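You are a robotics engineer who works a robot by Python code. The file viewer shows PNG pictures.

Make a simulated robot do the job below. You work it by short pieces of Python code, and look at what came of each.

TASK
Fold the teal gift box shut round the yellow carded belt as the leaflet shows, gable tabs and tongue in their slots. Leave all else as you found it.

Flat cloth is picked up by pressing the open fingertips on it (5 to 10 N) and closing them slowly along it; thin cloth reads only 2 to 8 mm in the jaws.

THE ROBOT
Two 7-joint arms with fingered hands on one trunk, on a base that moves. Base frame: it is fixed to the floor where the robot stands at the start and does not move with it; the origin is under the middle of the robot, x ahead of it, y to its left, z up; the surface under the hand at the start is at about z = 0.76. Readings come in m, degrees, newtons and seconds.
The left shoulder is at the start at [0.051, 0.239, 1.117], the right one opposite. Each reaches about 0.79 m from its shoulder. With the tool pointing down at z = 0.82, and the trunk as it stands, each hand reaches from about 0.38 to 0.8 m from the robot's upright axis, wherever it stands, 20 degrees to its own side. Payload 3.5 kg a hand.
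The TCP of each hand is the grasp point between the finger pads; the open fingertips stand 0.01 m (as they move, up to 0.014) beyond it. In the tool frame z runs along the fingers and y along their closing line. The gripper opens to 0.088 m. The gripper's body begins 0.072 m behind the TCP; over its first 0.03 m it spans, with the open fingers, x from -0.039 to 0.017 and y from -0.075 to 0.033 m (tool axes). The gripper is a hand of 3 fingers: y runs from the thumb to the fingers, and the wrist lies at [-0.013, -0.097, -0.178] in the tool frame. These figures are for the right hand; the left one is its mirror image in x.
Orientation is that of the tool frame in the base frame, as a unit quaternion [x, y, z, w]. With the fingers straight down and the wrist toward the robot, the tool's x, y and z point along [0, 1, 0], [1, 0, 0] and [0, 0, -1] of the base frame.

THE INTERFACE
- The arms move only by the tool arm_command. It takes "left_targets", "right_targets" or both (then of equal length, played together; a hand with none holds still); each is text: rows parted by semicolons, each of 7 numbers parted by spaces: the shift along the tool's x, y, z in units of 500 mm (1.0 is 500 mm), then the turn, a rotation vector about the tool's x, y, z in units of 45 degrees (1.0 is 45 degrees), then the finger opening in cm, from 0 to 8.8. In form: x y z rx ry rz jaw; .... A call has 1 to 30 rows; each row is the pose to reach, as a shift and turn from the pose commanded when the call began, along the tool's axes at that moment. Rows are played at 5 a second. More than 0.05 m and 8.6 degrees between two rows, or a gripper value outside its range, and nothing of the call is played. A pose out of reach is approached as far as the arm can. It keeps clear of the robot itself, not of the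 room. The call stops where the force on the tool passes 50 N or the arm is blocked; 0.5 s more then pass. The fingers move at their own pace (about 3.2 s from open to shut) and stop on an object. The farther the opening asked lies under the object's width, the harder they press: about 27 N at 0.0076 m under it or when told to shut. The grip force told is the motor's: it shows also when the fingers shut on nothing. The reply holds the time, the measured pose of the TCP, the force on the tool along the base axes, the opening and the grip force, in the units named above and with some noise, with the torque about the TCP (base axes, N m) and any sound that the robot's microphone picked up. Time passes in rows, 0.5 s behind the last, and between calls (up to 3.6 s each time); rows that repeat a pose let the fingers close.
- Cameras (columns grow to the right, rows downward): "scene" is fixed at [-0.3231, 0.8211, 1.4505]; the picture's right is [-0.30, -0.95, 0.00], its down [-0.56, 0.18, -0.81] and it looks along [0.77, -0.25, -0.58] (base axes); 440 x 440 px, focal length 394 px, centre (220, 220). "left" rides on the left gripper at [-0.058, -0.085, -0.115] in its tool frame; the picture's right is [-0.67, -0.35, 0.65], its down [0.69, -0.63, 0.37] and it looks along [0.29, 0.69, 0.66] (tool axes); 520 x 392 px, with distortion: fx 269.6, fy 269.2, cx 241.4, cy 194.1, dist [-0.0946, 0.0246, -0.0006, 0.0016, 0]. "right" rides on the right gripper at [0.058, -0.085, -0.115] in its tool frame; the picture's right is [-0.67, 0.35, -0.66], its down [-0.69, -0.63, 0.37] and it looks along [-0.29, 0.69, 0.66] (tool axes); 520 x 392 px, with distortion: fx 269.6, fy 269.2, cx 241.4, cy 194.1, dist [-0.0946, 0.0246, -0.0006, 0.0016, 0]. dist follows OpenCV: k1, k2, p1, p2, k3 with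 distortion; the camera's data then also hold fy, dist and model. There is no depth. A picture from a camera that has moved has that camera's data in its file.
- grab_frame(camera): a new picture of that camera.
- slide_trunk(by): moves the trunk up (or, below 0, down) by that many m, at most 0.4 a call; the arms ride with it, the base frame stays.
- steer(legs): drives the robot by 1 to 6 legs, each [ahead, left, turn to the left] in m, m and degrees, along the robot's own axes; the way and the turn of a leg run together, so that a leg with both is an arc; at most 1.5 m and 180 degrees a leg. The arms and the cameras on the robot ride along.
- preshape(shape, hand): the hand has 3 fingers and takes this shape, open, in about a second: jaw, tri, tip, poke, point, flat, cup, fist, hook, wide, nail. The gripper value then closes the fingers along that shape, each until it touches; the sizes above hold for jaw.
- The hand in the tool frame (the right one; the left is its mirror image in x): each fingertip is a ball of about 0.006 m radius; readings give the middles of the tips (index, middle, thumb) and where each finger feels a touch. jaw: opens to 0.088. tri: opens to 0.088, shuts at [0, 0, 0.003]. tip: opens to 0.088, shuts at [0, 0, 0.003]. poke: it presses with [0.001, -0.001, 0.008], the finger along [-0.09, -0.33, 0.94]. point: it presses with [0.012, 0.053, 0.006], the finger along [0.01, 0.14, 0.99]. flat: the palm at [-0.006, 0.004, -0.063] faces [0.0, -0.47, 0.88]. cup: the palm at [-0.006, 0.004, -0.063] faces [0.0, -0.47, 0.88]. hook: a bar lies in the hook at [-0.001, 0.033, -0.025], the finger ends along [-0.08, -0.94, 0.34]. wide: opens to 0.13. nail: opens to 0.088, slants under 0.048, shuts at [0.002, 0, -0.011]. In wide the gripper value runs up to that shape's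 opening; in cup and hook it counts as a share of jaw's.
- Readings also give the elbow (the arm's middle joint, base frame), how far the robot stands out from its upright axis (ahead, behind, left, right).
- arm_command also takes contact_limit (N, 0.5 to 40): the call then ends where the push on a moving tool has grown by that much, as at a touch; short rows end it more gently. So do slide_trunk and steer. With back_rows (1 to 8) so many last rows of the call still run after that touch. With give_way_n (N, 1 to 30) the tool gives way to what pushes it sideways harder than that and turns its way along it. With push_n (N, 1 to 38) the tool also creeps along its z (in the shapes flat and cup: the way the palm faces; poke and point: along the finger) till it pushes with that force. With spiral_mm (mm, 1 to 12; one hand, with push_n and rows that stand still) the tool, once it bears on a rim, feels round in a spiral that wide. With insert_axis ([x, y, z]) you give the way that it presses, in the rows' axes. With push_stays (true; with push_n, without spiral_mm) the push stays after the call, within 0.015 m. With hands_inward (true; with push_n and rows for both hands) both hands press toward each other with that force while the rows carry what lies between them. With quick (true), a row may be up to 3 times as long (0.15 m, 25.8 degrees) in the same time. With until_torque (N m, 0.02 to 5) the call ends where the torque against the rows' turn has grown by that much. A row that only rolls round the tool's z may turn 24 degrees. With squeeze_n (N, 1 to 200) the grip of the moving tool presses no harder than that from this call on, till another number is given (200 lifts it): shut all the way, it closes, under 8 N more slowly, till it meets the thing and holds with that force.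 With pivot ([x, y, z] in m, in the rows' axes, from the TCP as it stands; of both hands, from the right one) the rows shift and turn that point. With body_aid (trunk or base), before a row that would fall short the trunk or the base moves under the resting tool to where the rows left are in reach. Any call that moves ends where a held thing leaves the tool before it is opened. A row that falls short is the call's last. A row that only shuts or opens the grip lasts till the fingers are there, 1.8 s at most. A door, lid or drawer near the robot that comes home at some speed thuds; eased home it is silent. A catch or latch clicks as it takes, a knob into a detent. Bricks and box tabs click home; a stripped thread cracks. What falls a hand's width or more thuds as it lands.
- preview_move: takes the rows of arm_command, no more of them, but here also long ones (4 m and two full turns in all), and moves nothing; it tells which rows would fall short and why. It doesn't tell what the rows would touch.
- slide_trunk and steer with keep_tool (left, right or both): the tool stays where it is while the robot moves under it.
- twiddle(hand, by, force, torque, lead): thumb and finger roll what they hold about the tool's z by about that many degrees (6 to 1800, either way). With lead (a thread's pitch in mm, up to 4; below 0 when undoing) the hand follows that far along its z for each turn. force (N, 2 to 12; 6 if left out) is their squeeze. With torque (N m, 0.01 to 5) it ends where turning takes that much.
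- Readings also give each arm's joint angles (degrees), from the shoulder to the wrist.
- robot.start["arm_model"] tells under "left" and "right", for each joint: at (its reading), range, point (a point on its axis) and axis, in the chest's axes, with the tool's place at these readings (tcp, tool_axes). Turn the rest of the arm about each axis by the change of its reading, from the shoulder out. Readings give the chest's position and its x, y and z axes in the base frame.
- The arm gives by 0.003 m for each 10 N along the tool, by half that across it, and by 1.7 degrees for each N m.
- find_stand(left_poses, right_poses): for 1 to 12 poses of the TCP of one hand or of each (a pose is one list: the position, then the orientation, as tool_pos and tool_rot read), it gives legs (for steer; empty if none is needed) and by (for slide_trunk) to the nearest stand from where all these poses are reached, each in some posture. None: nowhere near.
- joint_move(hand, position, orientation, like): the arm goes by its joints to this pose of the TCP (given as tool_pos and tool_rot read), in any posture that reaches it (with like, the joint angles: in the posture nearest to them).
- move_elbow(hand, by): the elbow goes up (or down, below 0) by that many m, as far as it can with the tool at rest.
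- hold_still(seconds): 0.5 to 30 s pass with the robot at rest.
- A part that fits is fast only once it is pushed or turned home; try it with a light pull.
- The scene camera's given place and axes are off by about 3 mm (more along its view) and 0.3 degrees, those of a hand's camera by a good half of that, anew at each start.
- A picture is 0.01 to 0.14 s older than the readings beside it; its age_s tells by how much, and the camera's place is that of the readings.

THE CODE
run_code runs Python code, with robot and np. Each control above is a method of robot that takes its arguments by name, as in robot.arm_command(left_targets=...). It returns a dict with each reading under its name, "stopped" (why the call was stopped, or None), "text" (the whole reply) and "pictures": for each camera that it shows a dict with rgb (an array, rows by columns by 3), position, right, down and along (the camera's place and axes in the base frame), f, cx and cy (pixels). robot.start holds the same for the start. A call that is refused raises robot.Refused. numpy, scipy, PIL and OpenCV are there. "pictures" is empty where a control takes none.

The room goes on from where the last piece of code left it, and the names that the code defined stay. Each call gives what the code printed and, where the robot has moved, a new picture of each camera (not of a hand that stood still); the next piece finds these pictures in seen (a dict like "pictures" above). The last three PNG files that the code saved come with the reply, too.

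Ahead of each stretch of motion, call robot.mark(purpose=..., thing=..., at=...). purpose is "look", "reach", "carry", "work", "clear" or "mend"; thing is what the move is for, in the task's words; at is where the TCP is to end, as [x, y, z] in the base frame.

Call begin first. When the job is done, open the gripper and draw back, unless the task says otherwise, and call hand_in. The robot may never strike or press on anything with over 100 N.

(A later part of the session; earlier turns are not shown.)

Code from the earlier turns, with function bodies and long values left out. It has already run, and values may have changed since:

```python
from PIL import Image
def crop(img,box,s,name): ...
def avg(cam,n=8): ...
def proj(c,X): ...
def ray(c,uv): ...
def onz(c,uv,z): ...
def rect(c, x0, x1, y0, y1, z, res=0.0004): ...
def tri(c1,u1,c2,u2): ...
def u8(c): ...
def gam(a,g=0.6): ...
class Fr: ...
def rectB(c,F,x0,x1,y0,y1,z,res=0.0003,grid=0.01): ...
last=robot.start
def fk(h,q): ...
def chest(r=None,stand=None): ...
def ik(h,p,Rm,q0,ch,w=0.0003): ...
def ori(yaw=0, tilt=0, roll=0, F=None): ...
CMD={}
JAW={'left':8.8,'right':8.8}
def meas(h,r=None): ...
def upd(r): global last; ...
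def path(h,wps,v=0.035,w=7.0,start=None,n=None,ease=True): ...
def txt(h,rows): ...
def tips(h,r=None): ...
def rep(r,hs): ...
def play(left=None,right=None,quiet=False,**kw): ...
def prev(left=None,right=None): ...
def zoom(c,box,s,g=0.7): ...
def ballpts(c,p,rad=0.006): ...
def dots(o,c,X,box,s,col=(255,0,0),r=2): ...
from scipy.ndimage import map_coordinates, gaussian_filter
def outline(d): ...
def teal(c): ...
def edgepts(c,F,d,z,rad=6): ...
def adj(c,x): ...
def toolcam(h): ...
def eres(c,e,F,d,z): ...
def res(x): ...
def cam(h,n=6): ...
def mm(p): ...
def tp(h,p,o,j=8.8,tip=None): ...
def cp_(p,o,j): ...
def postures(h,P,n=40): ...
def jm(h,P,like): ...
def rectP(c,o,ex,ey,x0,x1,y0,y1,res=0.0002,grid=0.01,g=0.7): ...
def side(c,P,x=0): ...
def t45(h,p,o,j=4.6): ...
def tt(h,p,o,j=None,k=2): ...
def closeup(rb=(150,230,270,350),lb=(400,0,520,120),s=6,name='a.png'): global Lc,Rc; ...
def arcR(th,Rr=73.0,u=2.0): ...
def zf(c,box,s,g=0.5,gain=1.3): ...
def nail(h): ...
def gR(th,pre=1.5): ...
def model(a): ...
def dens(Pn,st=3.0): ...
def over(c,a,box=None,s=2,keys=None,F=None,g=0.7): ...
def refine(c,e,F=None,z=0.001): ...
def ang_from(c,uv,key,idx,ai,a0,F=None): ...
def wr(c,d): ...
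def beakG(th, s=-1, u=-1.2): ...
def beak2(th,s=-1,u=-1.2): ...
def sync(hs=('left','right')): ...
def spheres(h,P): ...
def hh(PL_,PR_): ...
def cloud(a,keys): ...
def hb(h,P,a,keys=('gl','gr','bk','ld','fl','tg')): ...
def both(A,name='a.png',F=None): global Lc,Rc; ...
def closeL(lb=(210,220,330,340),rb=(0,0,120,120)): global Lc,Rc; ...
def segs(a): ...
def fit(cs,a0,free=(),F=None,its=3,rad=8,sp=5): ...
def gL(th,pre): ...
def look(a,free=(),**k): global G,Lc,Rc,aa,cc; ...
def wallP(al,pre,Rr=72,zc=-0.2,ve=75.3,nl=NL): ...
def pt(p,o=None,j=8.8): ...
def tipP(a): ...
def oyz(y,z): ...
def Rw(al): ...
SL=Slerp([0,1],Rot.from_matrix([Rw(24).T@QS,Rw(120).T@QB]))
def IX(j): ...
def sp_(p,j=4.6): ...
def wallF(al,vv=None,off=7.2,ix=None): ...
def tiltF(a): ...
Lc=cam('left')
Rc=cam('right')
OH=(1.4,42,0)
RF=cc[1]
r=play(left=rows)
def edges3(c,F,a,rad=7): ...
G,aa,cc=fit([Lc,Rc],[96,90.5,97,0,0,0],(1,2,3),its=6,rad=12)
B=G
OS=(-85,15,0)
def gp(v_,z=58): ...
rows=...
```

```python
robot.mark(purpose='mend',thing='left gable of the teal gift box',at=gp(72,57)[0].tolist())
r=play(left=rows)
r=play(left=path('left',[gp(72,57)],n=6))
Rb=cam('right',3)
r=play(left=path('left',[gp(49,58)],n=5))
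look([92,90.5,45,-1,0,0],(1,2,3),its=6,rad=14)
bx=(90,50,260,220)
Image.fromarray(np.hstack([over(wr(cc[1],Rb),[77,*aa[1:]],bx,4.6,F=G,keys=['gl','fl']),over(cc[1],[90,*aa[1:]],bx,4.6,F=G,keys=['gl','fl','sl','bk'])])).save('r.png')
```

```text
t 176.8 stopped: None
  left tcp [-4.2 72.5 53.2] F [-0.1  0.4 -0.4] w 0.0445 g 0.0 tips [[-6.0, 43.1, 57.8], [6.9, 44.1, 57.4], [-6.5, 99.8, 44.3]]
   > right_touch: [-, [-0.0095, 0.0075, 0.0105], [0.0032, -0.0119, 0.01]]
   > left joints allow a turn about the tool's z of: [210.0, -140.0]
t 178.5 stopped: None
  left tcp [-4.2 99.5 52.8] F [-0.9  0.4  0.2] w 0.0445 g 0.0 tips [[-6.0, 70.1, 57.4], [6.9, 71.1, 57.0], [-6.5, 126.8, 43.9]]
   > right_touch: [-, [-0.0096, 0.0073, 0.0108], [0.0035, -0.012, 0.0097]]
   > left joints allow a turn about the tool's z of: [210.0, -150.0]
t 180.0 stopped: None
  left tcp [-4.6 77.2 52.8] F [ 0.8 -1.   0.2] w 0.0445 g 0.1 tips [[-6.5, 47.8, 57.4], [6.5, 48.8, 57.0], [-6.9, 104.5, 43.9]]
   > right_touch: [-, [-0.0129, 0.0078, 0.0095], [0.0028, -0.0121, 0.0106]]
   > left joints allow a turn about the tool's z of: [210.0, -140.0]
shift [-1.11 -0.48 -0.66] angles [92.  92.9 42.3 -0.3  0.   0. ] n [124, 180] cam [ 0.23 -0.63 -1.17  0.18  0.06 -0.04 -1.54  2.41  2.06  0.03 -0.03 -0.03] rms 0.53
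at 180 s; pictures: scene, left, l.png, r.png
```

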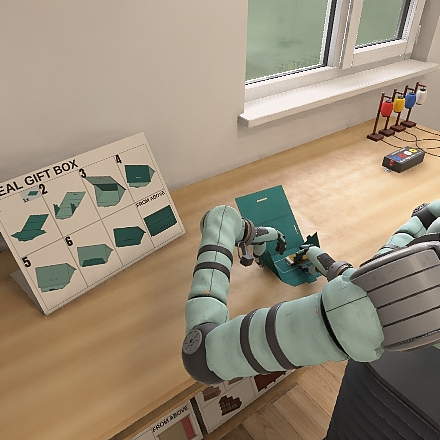

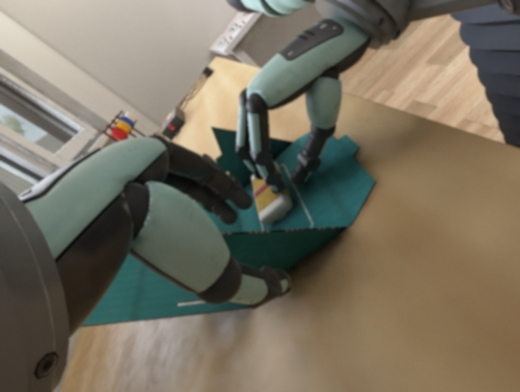

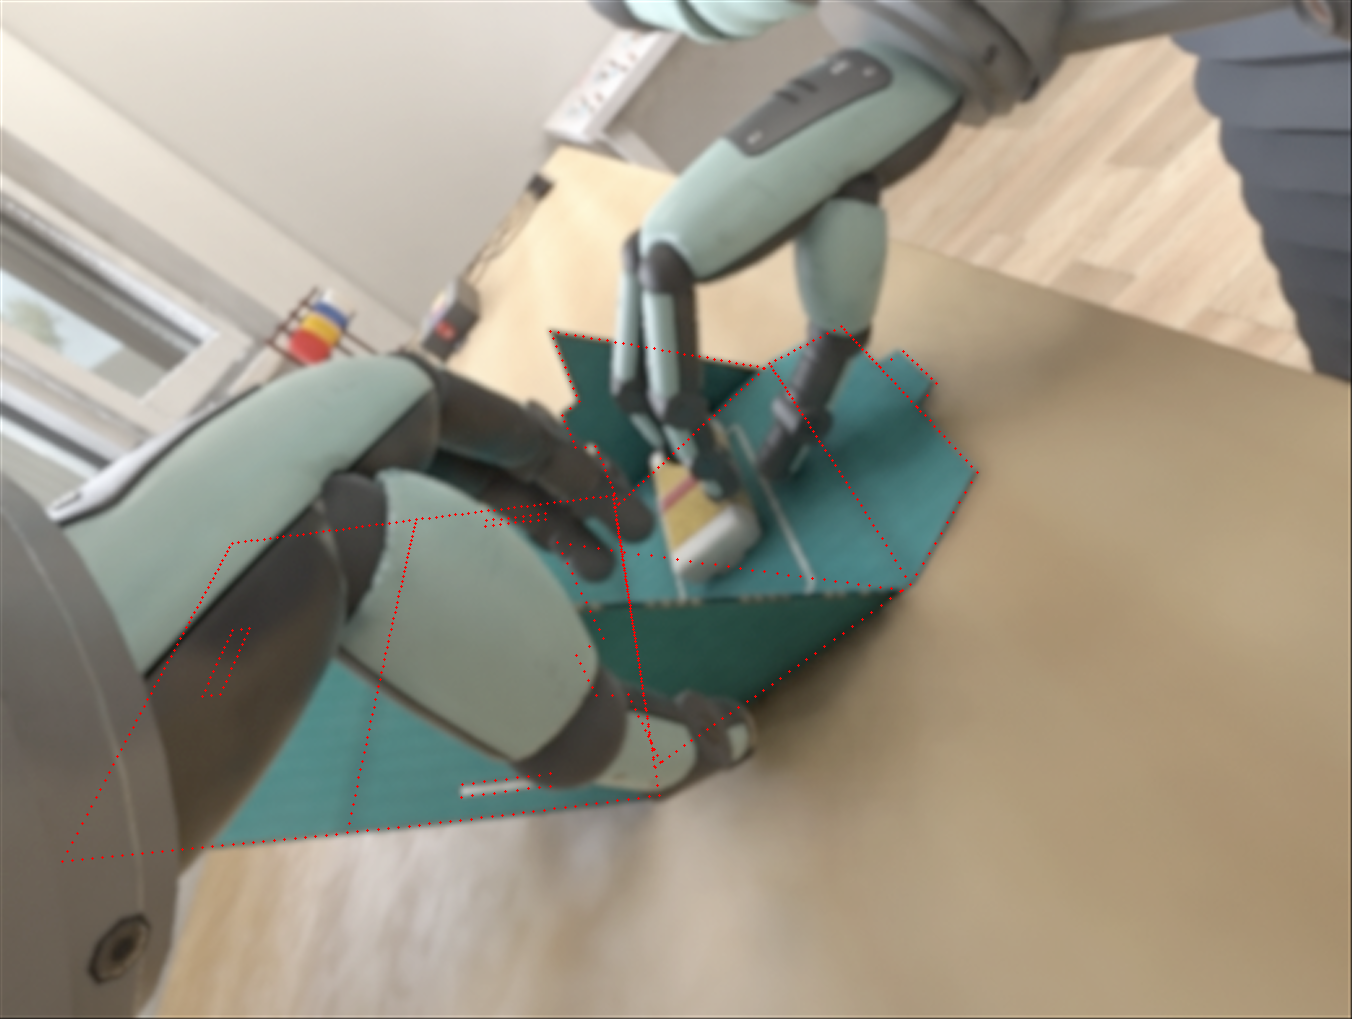

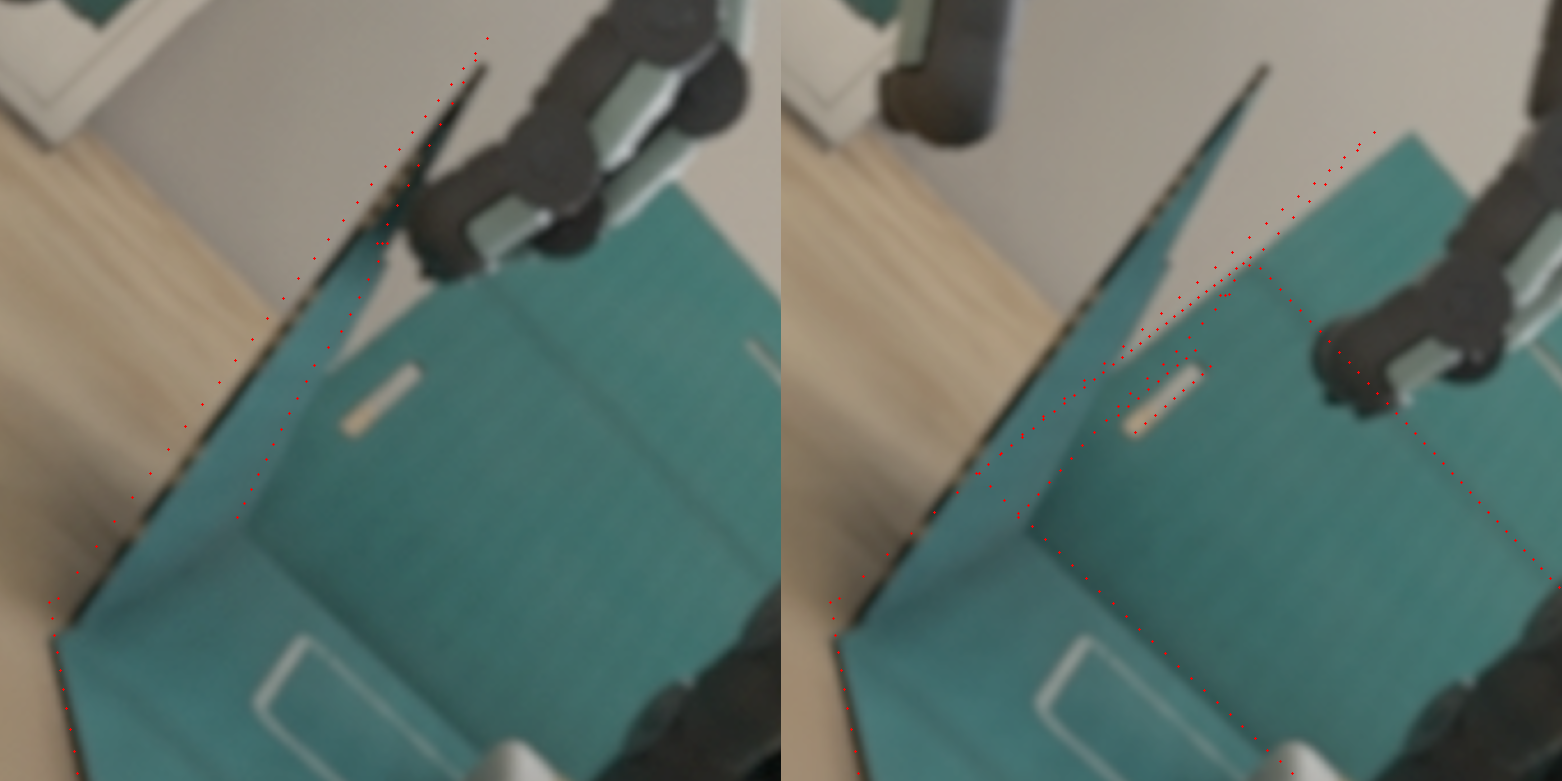

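```python
RF=cc[1]; GF=G
off=96.4-ang_from(RF,np.array([591,249])/2.6,'gl',5,0,aa,GF)[0]; print(off)
print(ang_from(RF,np.array([90+(1268-781)/4.6,50+64/4.6]),'gl',5,0,aa,GF)[0]+off)
TT=np.array([0,-0.0162,0.0025])
rows=path('left',[tp('left',(-3,84,50),OS,2.0,TT)],n=5)+[tp('left',(-3,v_,50),OS,2.0,TT) for v_ in (81,78,76)]
robot.mark(purpose='mend',thing='left gable of the teal gift box',at=rows[-1][0].tolist())
r=play(left=rows); print(r['left_fingertips'])
Rc=cam('right'); Lc=cam('left')
Image.fromarray(over(wr(RF,Rc),[90-off,*aa[1:]],bx,7,F=GF,keys=['gl','fl','sl','bk'])).save('r.png')
```

```text
-1.7448041663155607
76.65607107830226
t 182.9 stopped: None
  left tcp [-2.6 59.8 56. ] F [ 0.3 -0.1 -0.5] w 0.0208 g 0.1 tips [[-5.5, 42.6, 56.6], [8.2, 44.5, 56.9], [-4.1, 74.5, 49.8]]
   > right_touch: [-, [-0.0134, 0.0069, 0.01], [0.0027, -0.0111, 0.0105]]
   > left joints allow a turn about the tool's z of: [210.0, -140.0]
[[-0.0045, 0.0164, 0.0037], [0.0093, 0.0159, 0.0033], [-0.0002, -0.0159, 0.0022]]
at 183 s; pictures: scene, left, r.png
```

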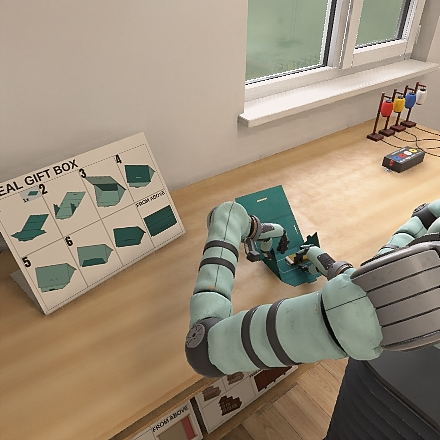

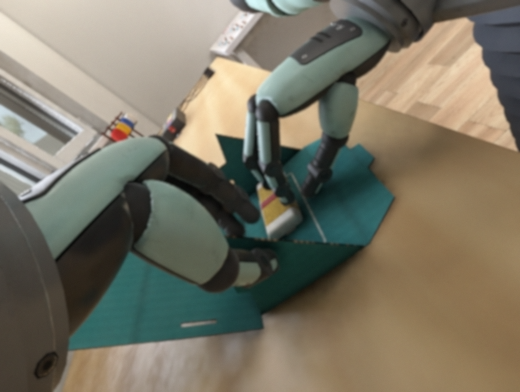

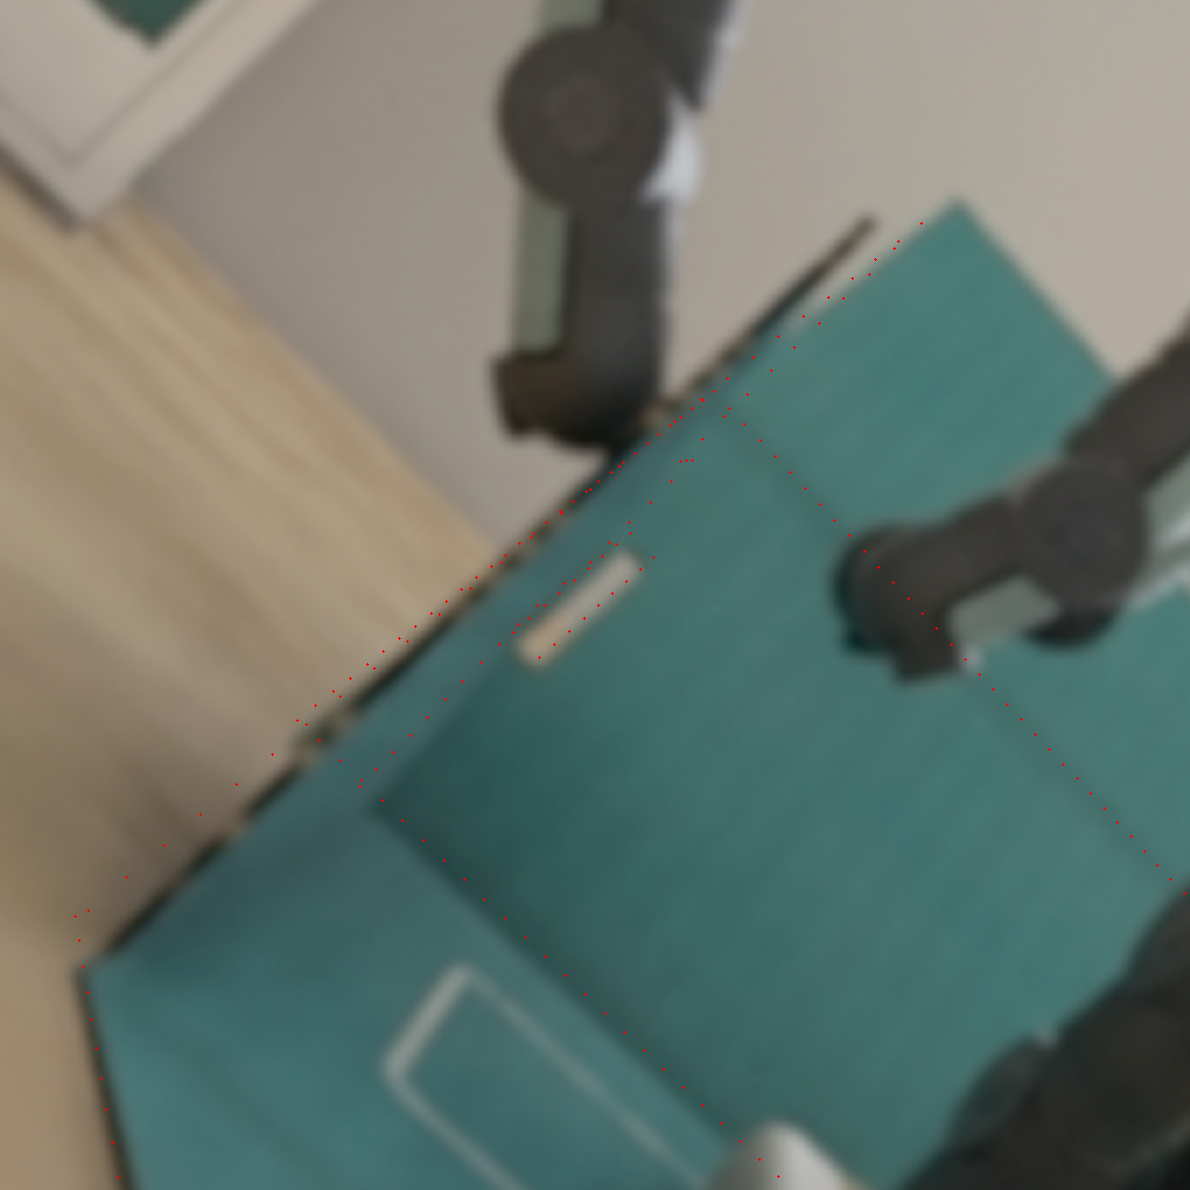

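```python
import inspect
bx=(90,50,260,220)
c=wr(RF,cam('right',10))
Image.fromarray(over(c,[90-off,*aa[1:]],bx,7,F=GF,keys=['gl'])).save('a.png')
Image.fromarray(zoom(c,(0,0,520,392),2.6)).save('r.png')
Image.fromarray(zoom(cam('left'),(0,0,520,392),2.6)).save('l.png')
rep(last,['left','right'])
print(GF.deg,B.deg, B.l(GF.w(np.zeros(3)))*1000)
print(model([90,90,120,120,120,90]))
```

```text
t 182.9 stopped: None
  left tcp [-2.6 59.8 56. ] F [ 0.3 -0.1 -0.5] w 0.0208 g 0.1 tips [[-5.5, 42.6, 56.6], [8.2, 44.5, 56.9], [-4.1, 74.5, 49.8]]
  right tcp [-25.2  -0.1  17.2] F [-1.3 -0.7 10.8] w 0.0043 g 0.1 tips [[-16.0, 5.6, 20.2], [-16.3, -9.2, 20.4], [-29.0, -0.3, 8.8]]
   > right_touch: [-, [-0.0134, 0.0069, 0.01], [0.0027, -0.0111, 0.0105]]
   > left joints allow a turn about the tool's z of: [210.0, -140.0]
10.211825558130313 10.87323402729258 [-1.1056 -0.4763  0.    ]
{'gl': array([[ 43. ,  65.7,   0.7],
       [ 27. ,  65.7,  28.9],
       [ 32.5,  65.7,  35.2],
       [ 24.3,  65.7,  49.4],
       [ 15.5,  65.7,  48.2],
       [  0. ,  65.7,  75.9],
       [-43. ,  65.7,   0.7]]), 'gr': array([[ 43. , -65.7,   0.7],
       [ 27. , -65.7,  28.9],
       [ 32.5, -65.7,  35.2],
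       [ 24.3, -65.7,  49.4],
       [ 15.5, -65.7,  48.2],
       [  0. , -65.7,  75.9],
       [-43. , -65.7,   0.7]]), 'bk': array([[ 45.5   , -75.3   ,   0.7   ],
       [  0.5   , -75.3   ,  78.6423],
       [  0.5   ,  75.3   ,  78.6423],
       [ 45.5   ,  75.3   ,   0.7   ],
       [ 45.5   , -75.3   ,   0.7   ]]), 'sl': array([[30.    , 63.6   , 27.5468],
       [16.75  , 63.6   , 50.4965],
       [16.75  , 67.8   , 50.4965],
       [30.    , 67.8   , 27.5468],
       [30.    , 63.6   , 27.5468]]), 'sr': array([[ 30.    , -63.6   ,  27.5468],
       [ 16.75  , -63.6   ,  50.4965],
       [ 16.75  , -67.8   ,  50.4965],
       [ 30.    , -67.8   ,  27.5468],
       [ 30.    , -63.6   ,  27.5468]]), 'ld': array([[  0.5   , -75.3   ,  78.6423],
       [-42.85  , -75.3   ,   3.5579],
       [-42.85  ,  75.3   ,   3.5579],
       [  0.5   ,  75.3   ,  78.6423],
       [  0.5   , -75.3   ,  78.6423]]), 'st': array([[-28.75  , -16.5   ,  27.9798],
       [-32.25  , -16.5   ,  21.9176],
       [-32.25  ,  16.5   ,  21.9176],
       [-28.75  ,  16.5   ,  27.9798],
       [-28.75  , -16.5   ,  27.9798]]), 'fl': array([[-45.5   , -65.7   ,   0.7   ],
       [-30.85  , -49.5   ,  26.0745],
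       [-30.85  ,  49.5   ,  26.0745],
       [-45.5   ,  65.7   ,   0.7   ]]), 'tg': array([[-30.85  , -14.3   ,  26.0745],
       [-23.4888, -11.7   ,  21.8245],
       [-23.4888,  11.7   ,  21.8245],
       [-30.85  ,  14.3   ,  26.0745]]), 'ba': array([[ 45.5,  65.7,   0.7],
       [ 45.5, -65.7,   0.7],
       [-45.5, -65.7,   0.7],
       [-45.5,  65.7,   0.7],
       [ 45.5,  65.7,   0.7]])}
at 183 s; pictures: a.png, r.png, l.png
```

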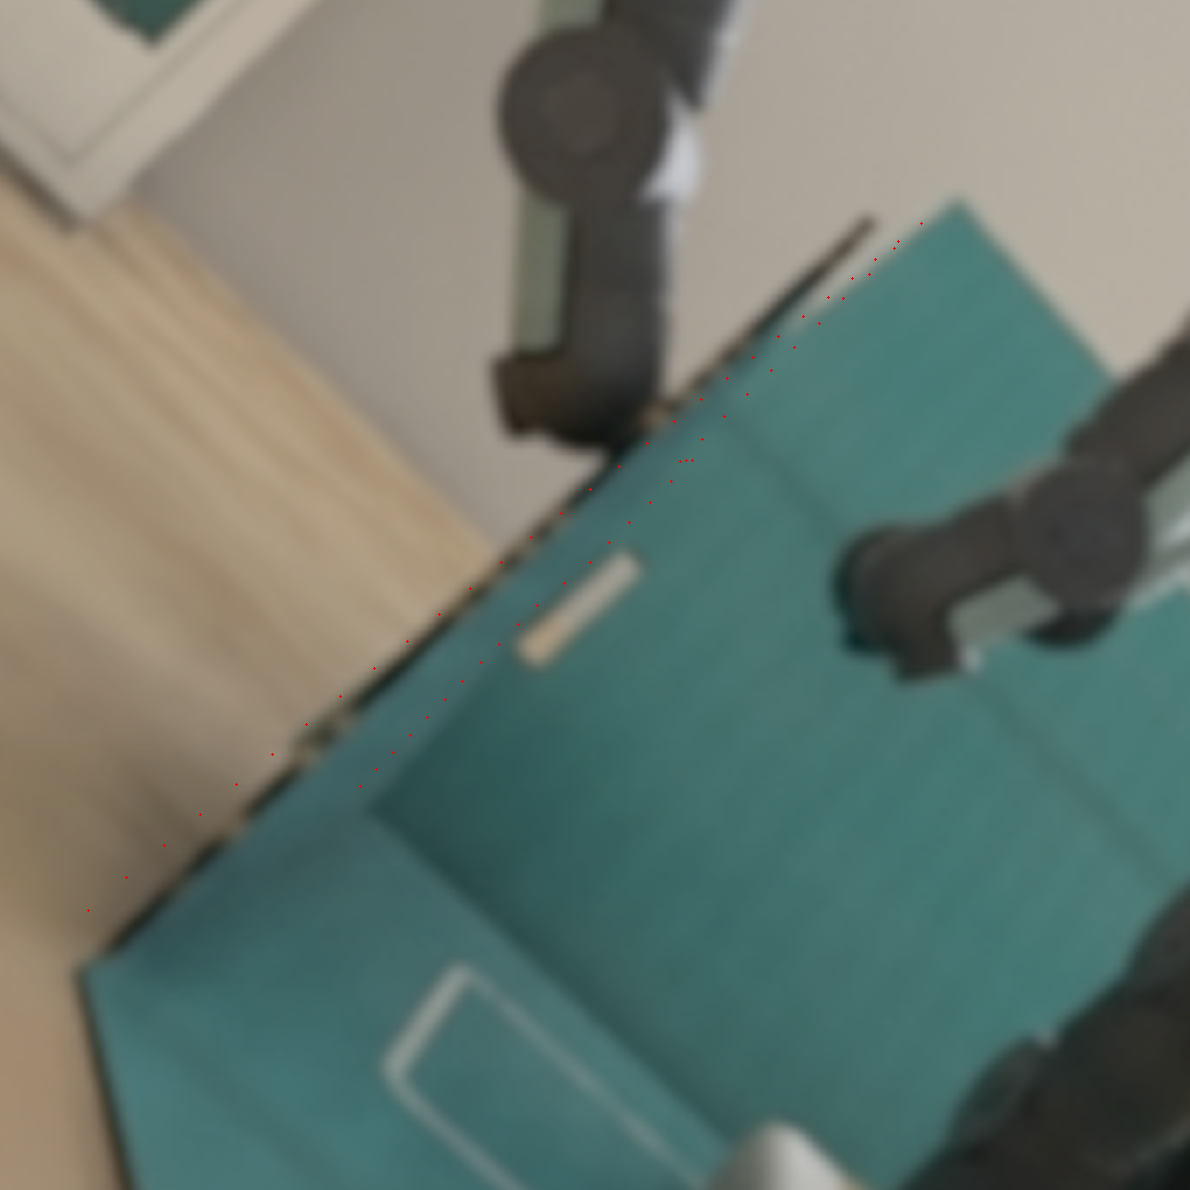

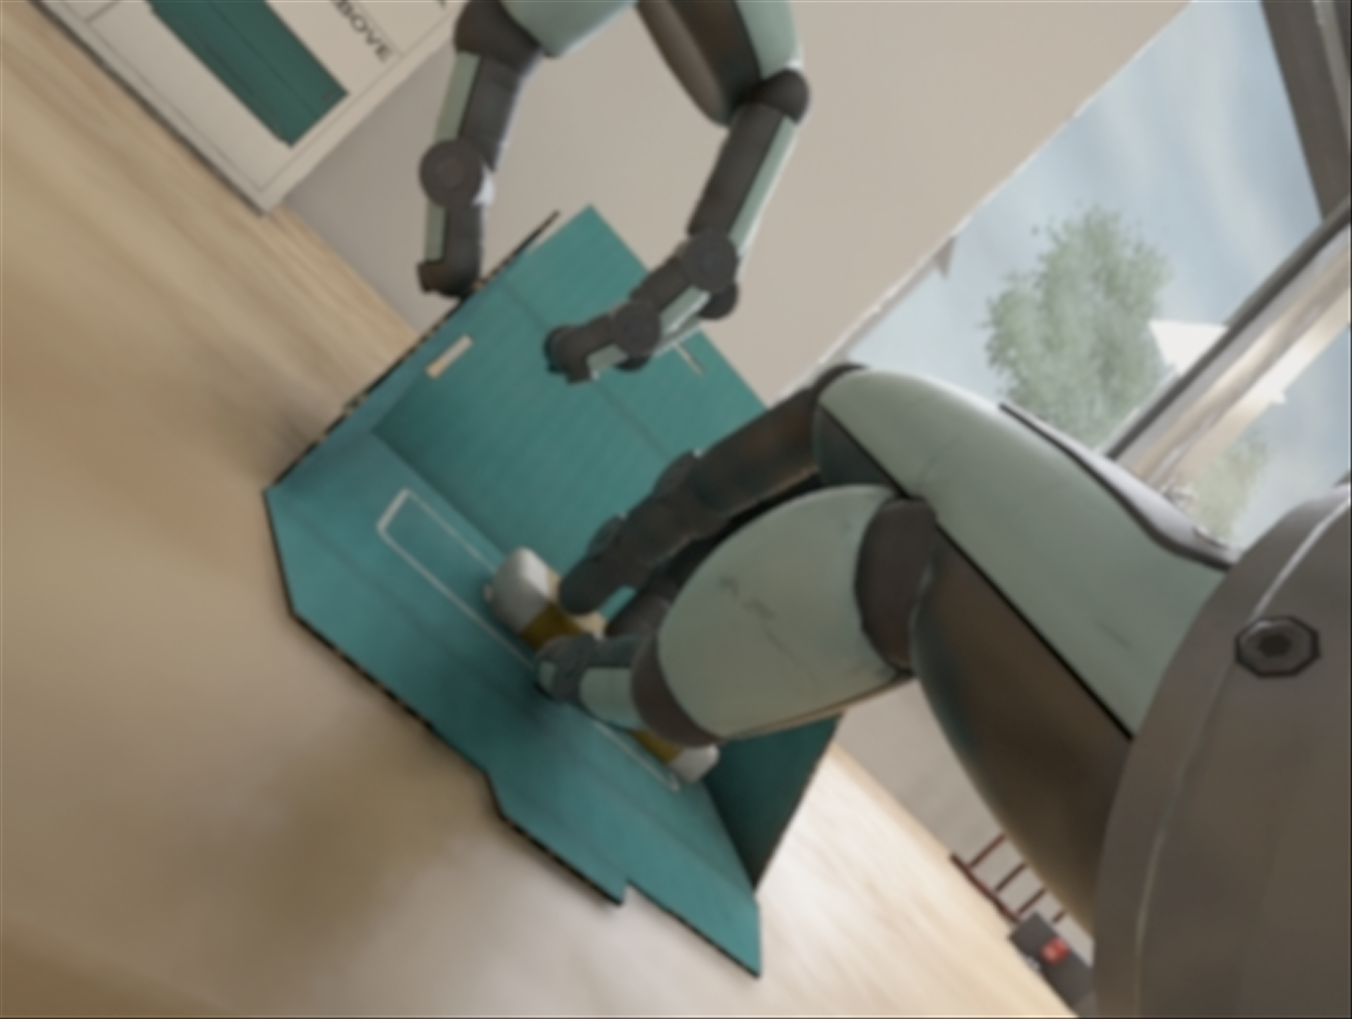

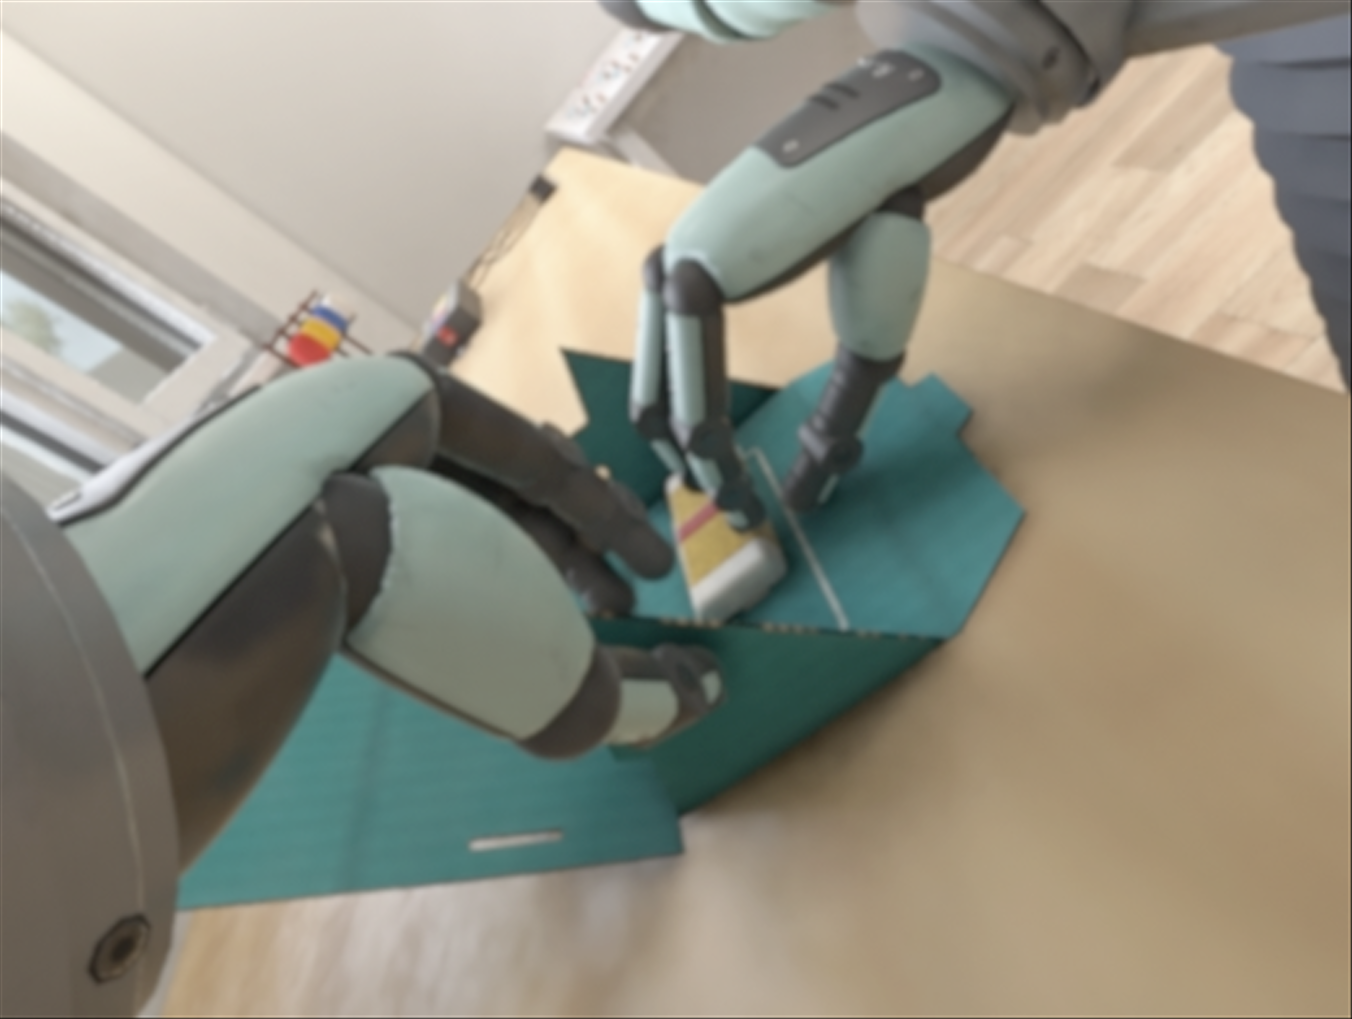

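```python
aa0=aa.copy()
look([88,91,42.3,0,0,0],free=(0,1,2,3))
print(aa,G.deg,B.l(G.w(np.zeros(3)))*1000)
```

```text
shift [ 0.88 -0.32 -0.22] angles [89.7 91.1 43.9 -2.2  0.   0. ] n [130, 196] cam [-0.99 -0.27 -0.01  0.   -0.03  0.02 -1.26  0.71 -0.4  -0.   -0.03  0.28] rms 0.49
[89.7351 91.0999 43.8823 -2.1948  0.      0.    ] 10.657812683247766 [ 0.8836 -0.3199  0.    ]
at 183 s; pictures: l.png, r.png
```

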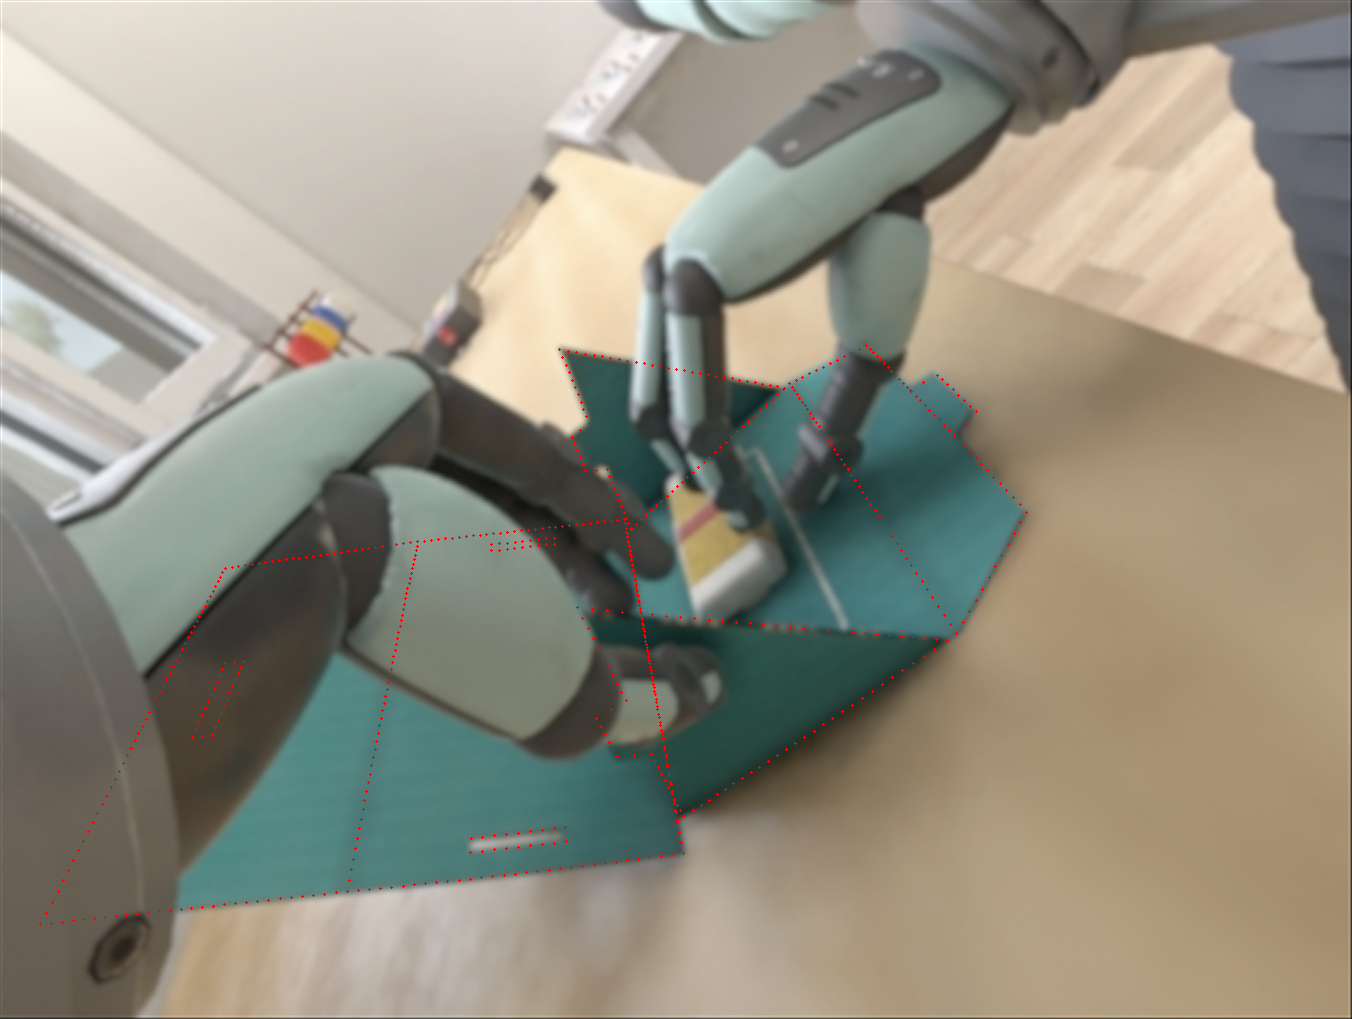

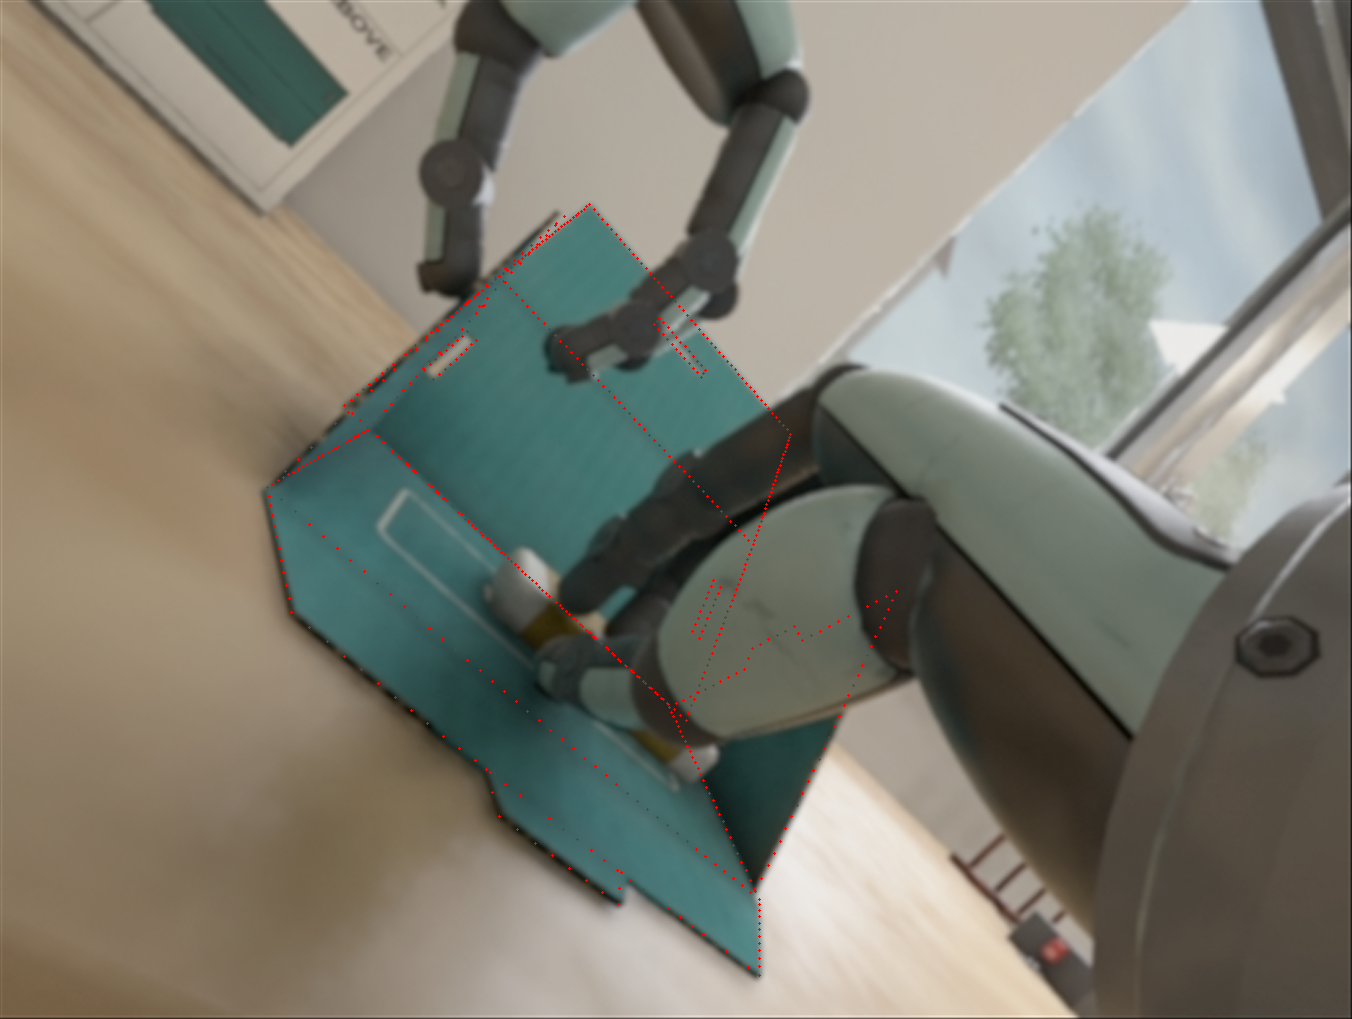

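```python
P=tp('left',(-3,74.1,50),OS,2.0,TT)
robot.mark(purpose='work',thing='left gable of the teal gift box',at=P[0].tolist())
r=play(left=path('left',[P],n=3,ease=False))
c=wr(RF,cam('right',10))
Image.fromarray(over(c,[90-off,*aa0[1:]],bx,7,F=GF,keys=['gl'])).save('a.png')
```

```text
t 184.0 stopped: None
  left tcp [-2.1 57.7 55.1] F [-0.2 -0.4  0. ] w 0.0208 g 0.1 tips [[-5.0, 40.6, 55.7], [8.7, 42.4, 56.1], [-3.6, 72.5, 48.9]]
   > right_touch: [-, [-0.0115, 0.0065, 0.0102], [0.0028, -0.0105, 0.0095]]
   > left joints allow a turn about the tool's z of: [210.0, -140.0]
at 184 s; pictures: scene, a.png
```

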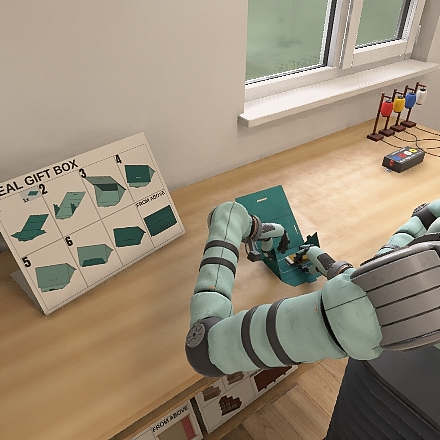

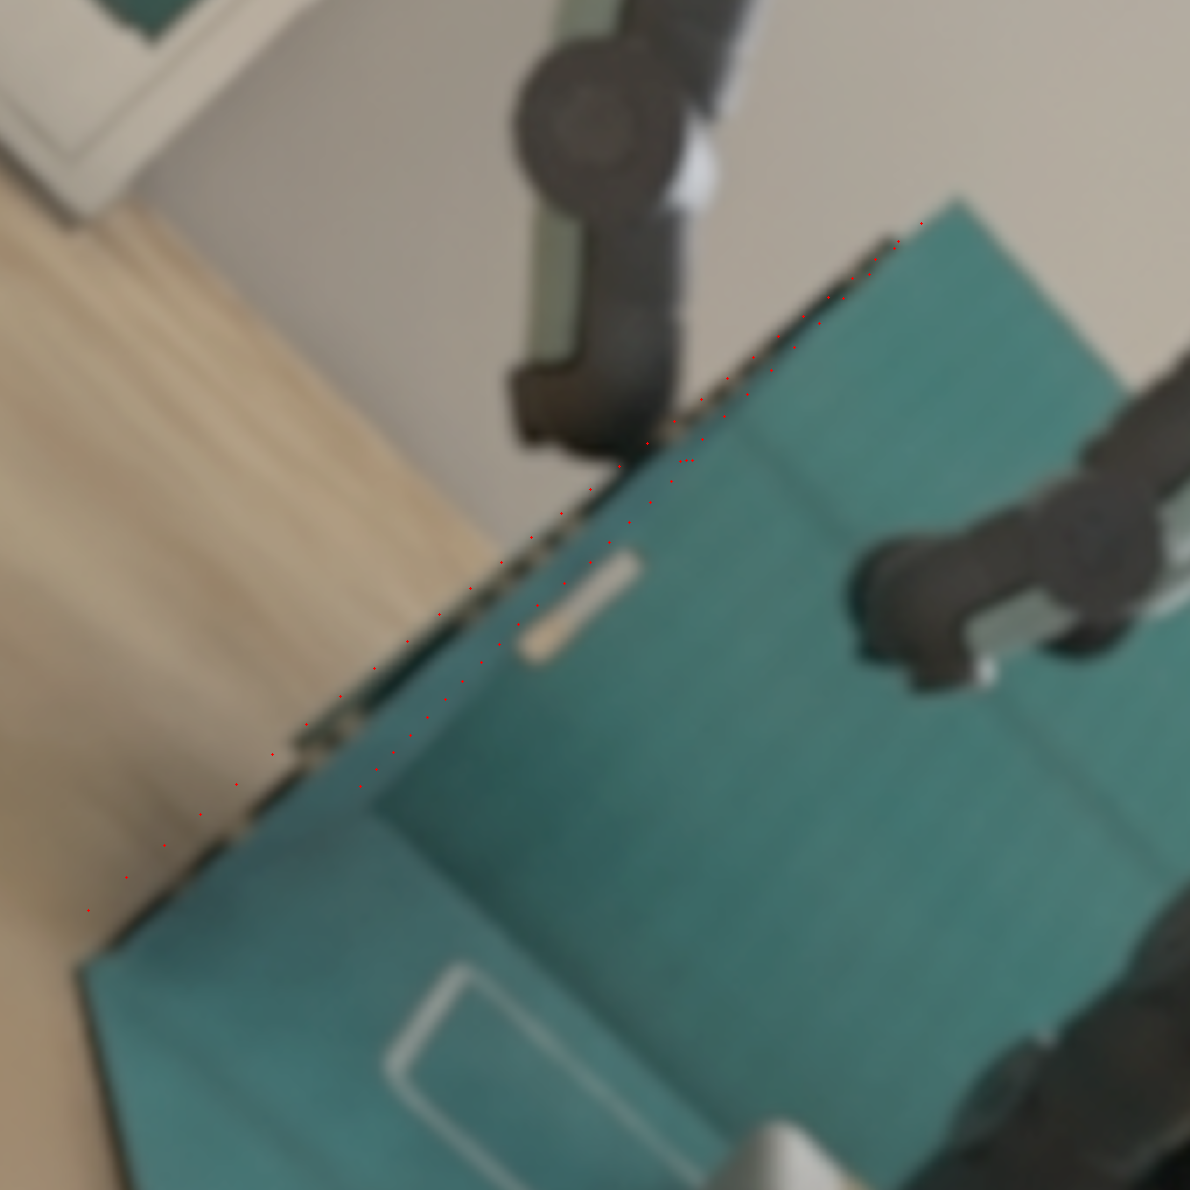

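```python
print(ang_from(RF,np.array([90+893/7,50+238/7]),'gl',5,0,aa0,GF)[0]+off)
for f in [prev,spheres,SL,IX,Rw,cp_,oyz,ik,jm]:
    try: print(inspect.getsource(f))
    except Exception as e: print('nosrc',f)
def show(h,P):
    s,rs=spheres(h,P); print('tcp',(B.l(P[0])*1000).round(0),'x',(B.R.T@P[1][:,0]).round(2),'y',(B.R.T@P[1][:,1]).round(2),'z',(B.R.T@P[1][:,2]).round(2),'j',round(P[2],2))
for al,vv in [(36,100),(36,92),(36,56),(60,56),(80,56),(100,56),(110,56),(123,56)]:
    P=wallF(al,vv); show('left',P); print('   ',hb('left',P,[90,90,max(42,al-3),0,0,0]),hh(P,(*CMD['right'],JAW['right'])))
```

```text
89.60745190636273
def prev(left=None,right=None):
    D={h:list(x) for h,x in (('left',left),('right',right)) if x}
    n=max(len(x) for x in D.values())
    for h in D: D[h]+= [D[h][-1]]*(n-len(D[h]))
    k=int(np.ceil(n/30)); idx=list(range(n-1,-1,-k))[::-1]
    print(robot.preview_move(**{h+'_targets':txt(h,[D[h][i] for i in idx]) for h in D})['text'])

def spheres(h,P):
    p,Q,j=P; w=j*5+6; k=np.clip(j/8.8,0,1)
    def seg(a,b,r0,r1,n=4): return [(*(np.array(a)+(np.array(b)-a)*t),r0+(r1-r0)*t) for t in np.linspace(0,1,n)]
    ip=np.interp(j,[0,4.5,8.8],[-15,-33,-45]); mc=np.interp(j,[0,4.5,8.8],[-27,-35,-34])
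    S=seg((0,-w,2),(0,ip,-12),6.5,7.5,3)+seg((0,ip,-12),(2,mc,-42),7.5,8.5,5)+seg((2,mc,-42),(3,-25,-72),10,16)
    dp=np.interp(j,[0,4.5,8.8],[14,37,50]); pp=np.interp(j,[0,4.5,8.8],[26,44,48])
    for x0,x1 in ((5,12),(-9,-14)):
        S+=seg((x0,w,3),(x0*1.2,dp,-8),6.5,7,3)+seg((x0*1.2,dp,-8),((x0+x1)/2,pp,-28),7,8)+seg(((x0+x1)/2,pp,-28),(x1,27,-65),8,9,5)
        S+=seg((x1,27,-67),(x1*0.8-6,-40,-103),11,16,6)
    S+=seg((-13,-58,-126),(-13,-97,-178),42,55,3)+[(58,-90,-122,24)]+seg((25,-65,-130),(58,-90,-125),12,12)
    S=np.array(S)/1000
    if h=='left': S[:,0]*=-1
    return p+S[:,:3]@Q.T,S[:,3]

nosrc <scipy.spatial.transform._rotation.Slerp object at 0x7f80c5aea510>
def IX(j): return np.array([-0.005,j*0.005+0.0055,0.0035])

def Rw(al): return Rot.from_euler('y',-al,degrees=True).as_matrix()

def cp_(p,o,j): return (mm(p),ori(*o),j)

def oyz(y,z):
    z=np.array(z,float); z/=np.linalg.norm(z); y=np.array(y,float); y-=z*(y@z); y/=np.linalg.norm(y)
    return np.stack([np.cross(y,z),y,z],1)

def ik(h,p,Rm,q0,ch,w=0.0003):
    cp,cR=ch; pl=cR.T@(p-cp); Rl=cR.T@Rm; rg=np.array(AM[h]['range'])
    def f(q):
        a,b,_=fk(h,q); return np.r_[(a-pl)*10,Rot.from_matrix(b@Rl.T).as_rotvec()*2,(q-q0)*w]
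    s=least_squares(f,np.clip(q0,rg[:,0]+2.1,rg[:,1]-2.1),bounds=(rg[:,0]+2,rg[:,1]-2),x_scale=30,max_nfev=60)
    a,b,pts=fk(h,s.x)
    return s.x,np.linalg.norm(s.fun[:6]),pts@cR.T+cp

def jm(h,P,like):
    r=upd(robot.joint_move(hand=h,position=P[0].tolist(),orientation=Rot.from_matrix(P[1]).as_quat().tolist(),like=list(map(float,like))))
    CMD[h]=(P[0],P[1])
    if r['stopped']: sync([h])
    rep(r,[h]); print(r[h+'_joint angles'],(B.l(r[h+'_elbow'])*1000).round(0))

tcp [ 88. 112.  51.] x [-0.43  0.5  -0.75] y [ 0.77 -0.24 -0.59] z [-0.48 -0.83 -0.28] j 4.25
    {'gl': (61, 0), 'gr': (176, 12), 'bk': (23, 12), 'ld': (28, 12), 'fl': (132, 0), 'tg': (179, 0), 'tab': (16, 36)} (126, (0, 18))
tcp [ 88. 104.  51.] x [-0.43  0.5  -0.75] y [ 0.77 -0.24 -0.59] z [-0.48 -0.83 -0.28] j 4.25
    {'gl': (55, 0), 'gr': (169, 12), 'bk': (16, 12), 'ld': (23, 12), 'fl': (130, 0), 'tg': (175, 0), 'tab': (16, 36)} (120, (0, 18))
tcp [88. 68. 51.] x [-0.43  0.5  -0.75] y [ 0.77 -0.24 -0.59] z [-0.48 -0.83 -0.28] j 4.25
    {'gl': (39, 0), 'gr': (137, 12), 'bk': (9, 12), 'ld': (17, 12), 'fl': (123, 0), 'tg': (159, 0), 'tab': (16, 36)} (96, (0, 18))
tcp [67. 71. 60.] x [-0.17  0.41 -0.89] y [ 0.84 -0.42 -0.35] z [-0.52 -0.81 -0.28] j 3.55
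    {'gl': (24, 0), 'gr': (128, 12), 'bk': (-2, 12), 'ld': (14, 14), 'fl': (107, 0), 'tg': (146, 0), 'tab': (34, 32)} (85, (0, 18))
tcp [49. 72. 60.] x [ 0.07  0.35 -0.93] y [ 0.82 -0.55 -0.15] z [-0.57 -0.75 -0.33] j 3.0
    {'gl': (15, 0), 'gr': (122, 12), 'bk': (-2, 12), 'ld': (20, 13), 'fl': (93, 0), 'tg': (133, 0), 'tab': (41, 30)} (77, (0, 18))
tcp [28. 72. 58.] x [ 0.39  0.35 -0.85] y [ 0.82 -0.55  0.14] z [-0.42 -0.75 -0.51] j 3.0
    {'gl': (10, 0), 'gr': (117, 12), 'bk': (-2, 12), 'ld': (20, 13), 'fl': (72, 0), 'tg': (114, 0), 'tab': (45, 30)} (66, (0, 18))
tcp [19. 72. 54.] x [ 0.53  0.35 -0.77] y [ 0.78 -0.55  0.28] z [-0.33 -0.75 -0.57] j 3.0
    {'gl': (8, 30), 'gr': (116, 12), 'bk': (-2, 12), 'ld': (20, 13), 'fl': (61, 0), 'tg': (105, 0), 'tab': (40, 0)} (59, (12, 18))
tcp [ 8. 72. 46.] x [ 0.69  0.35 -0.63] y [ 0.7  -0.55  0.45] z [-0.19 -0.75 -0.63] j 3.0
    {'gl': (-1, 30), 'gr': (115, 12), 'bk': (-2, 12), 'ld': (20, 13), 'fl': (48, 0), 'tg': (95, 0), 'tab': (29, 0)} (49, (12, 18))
at 184 s; pictures: none, as the robot has not moved
```

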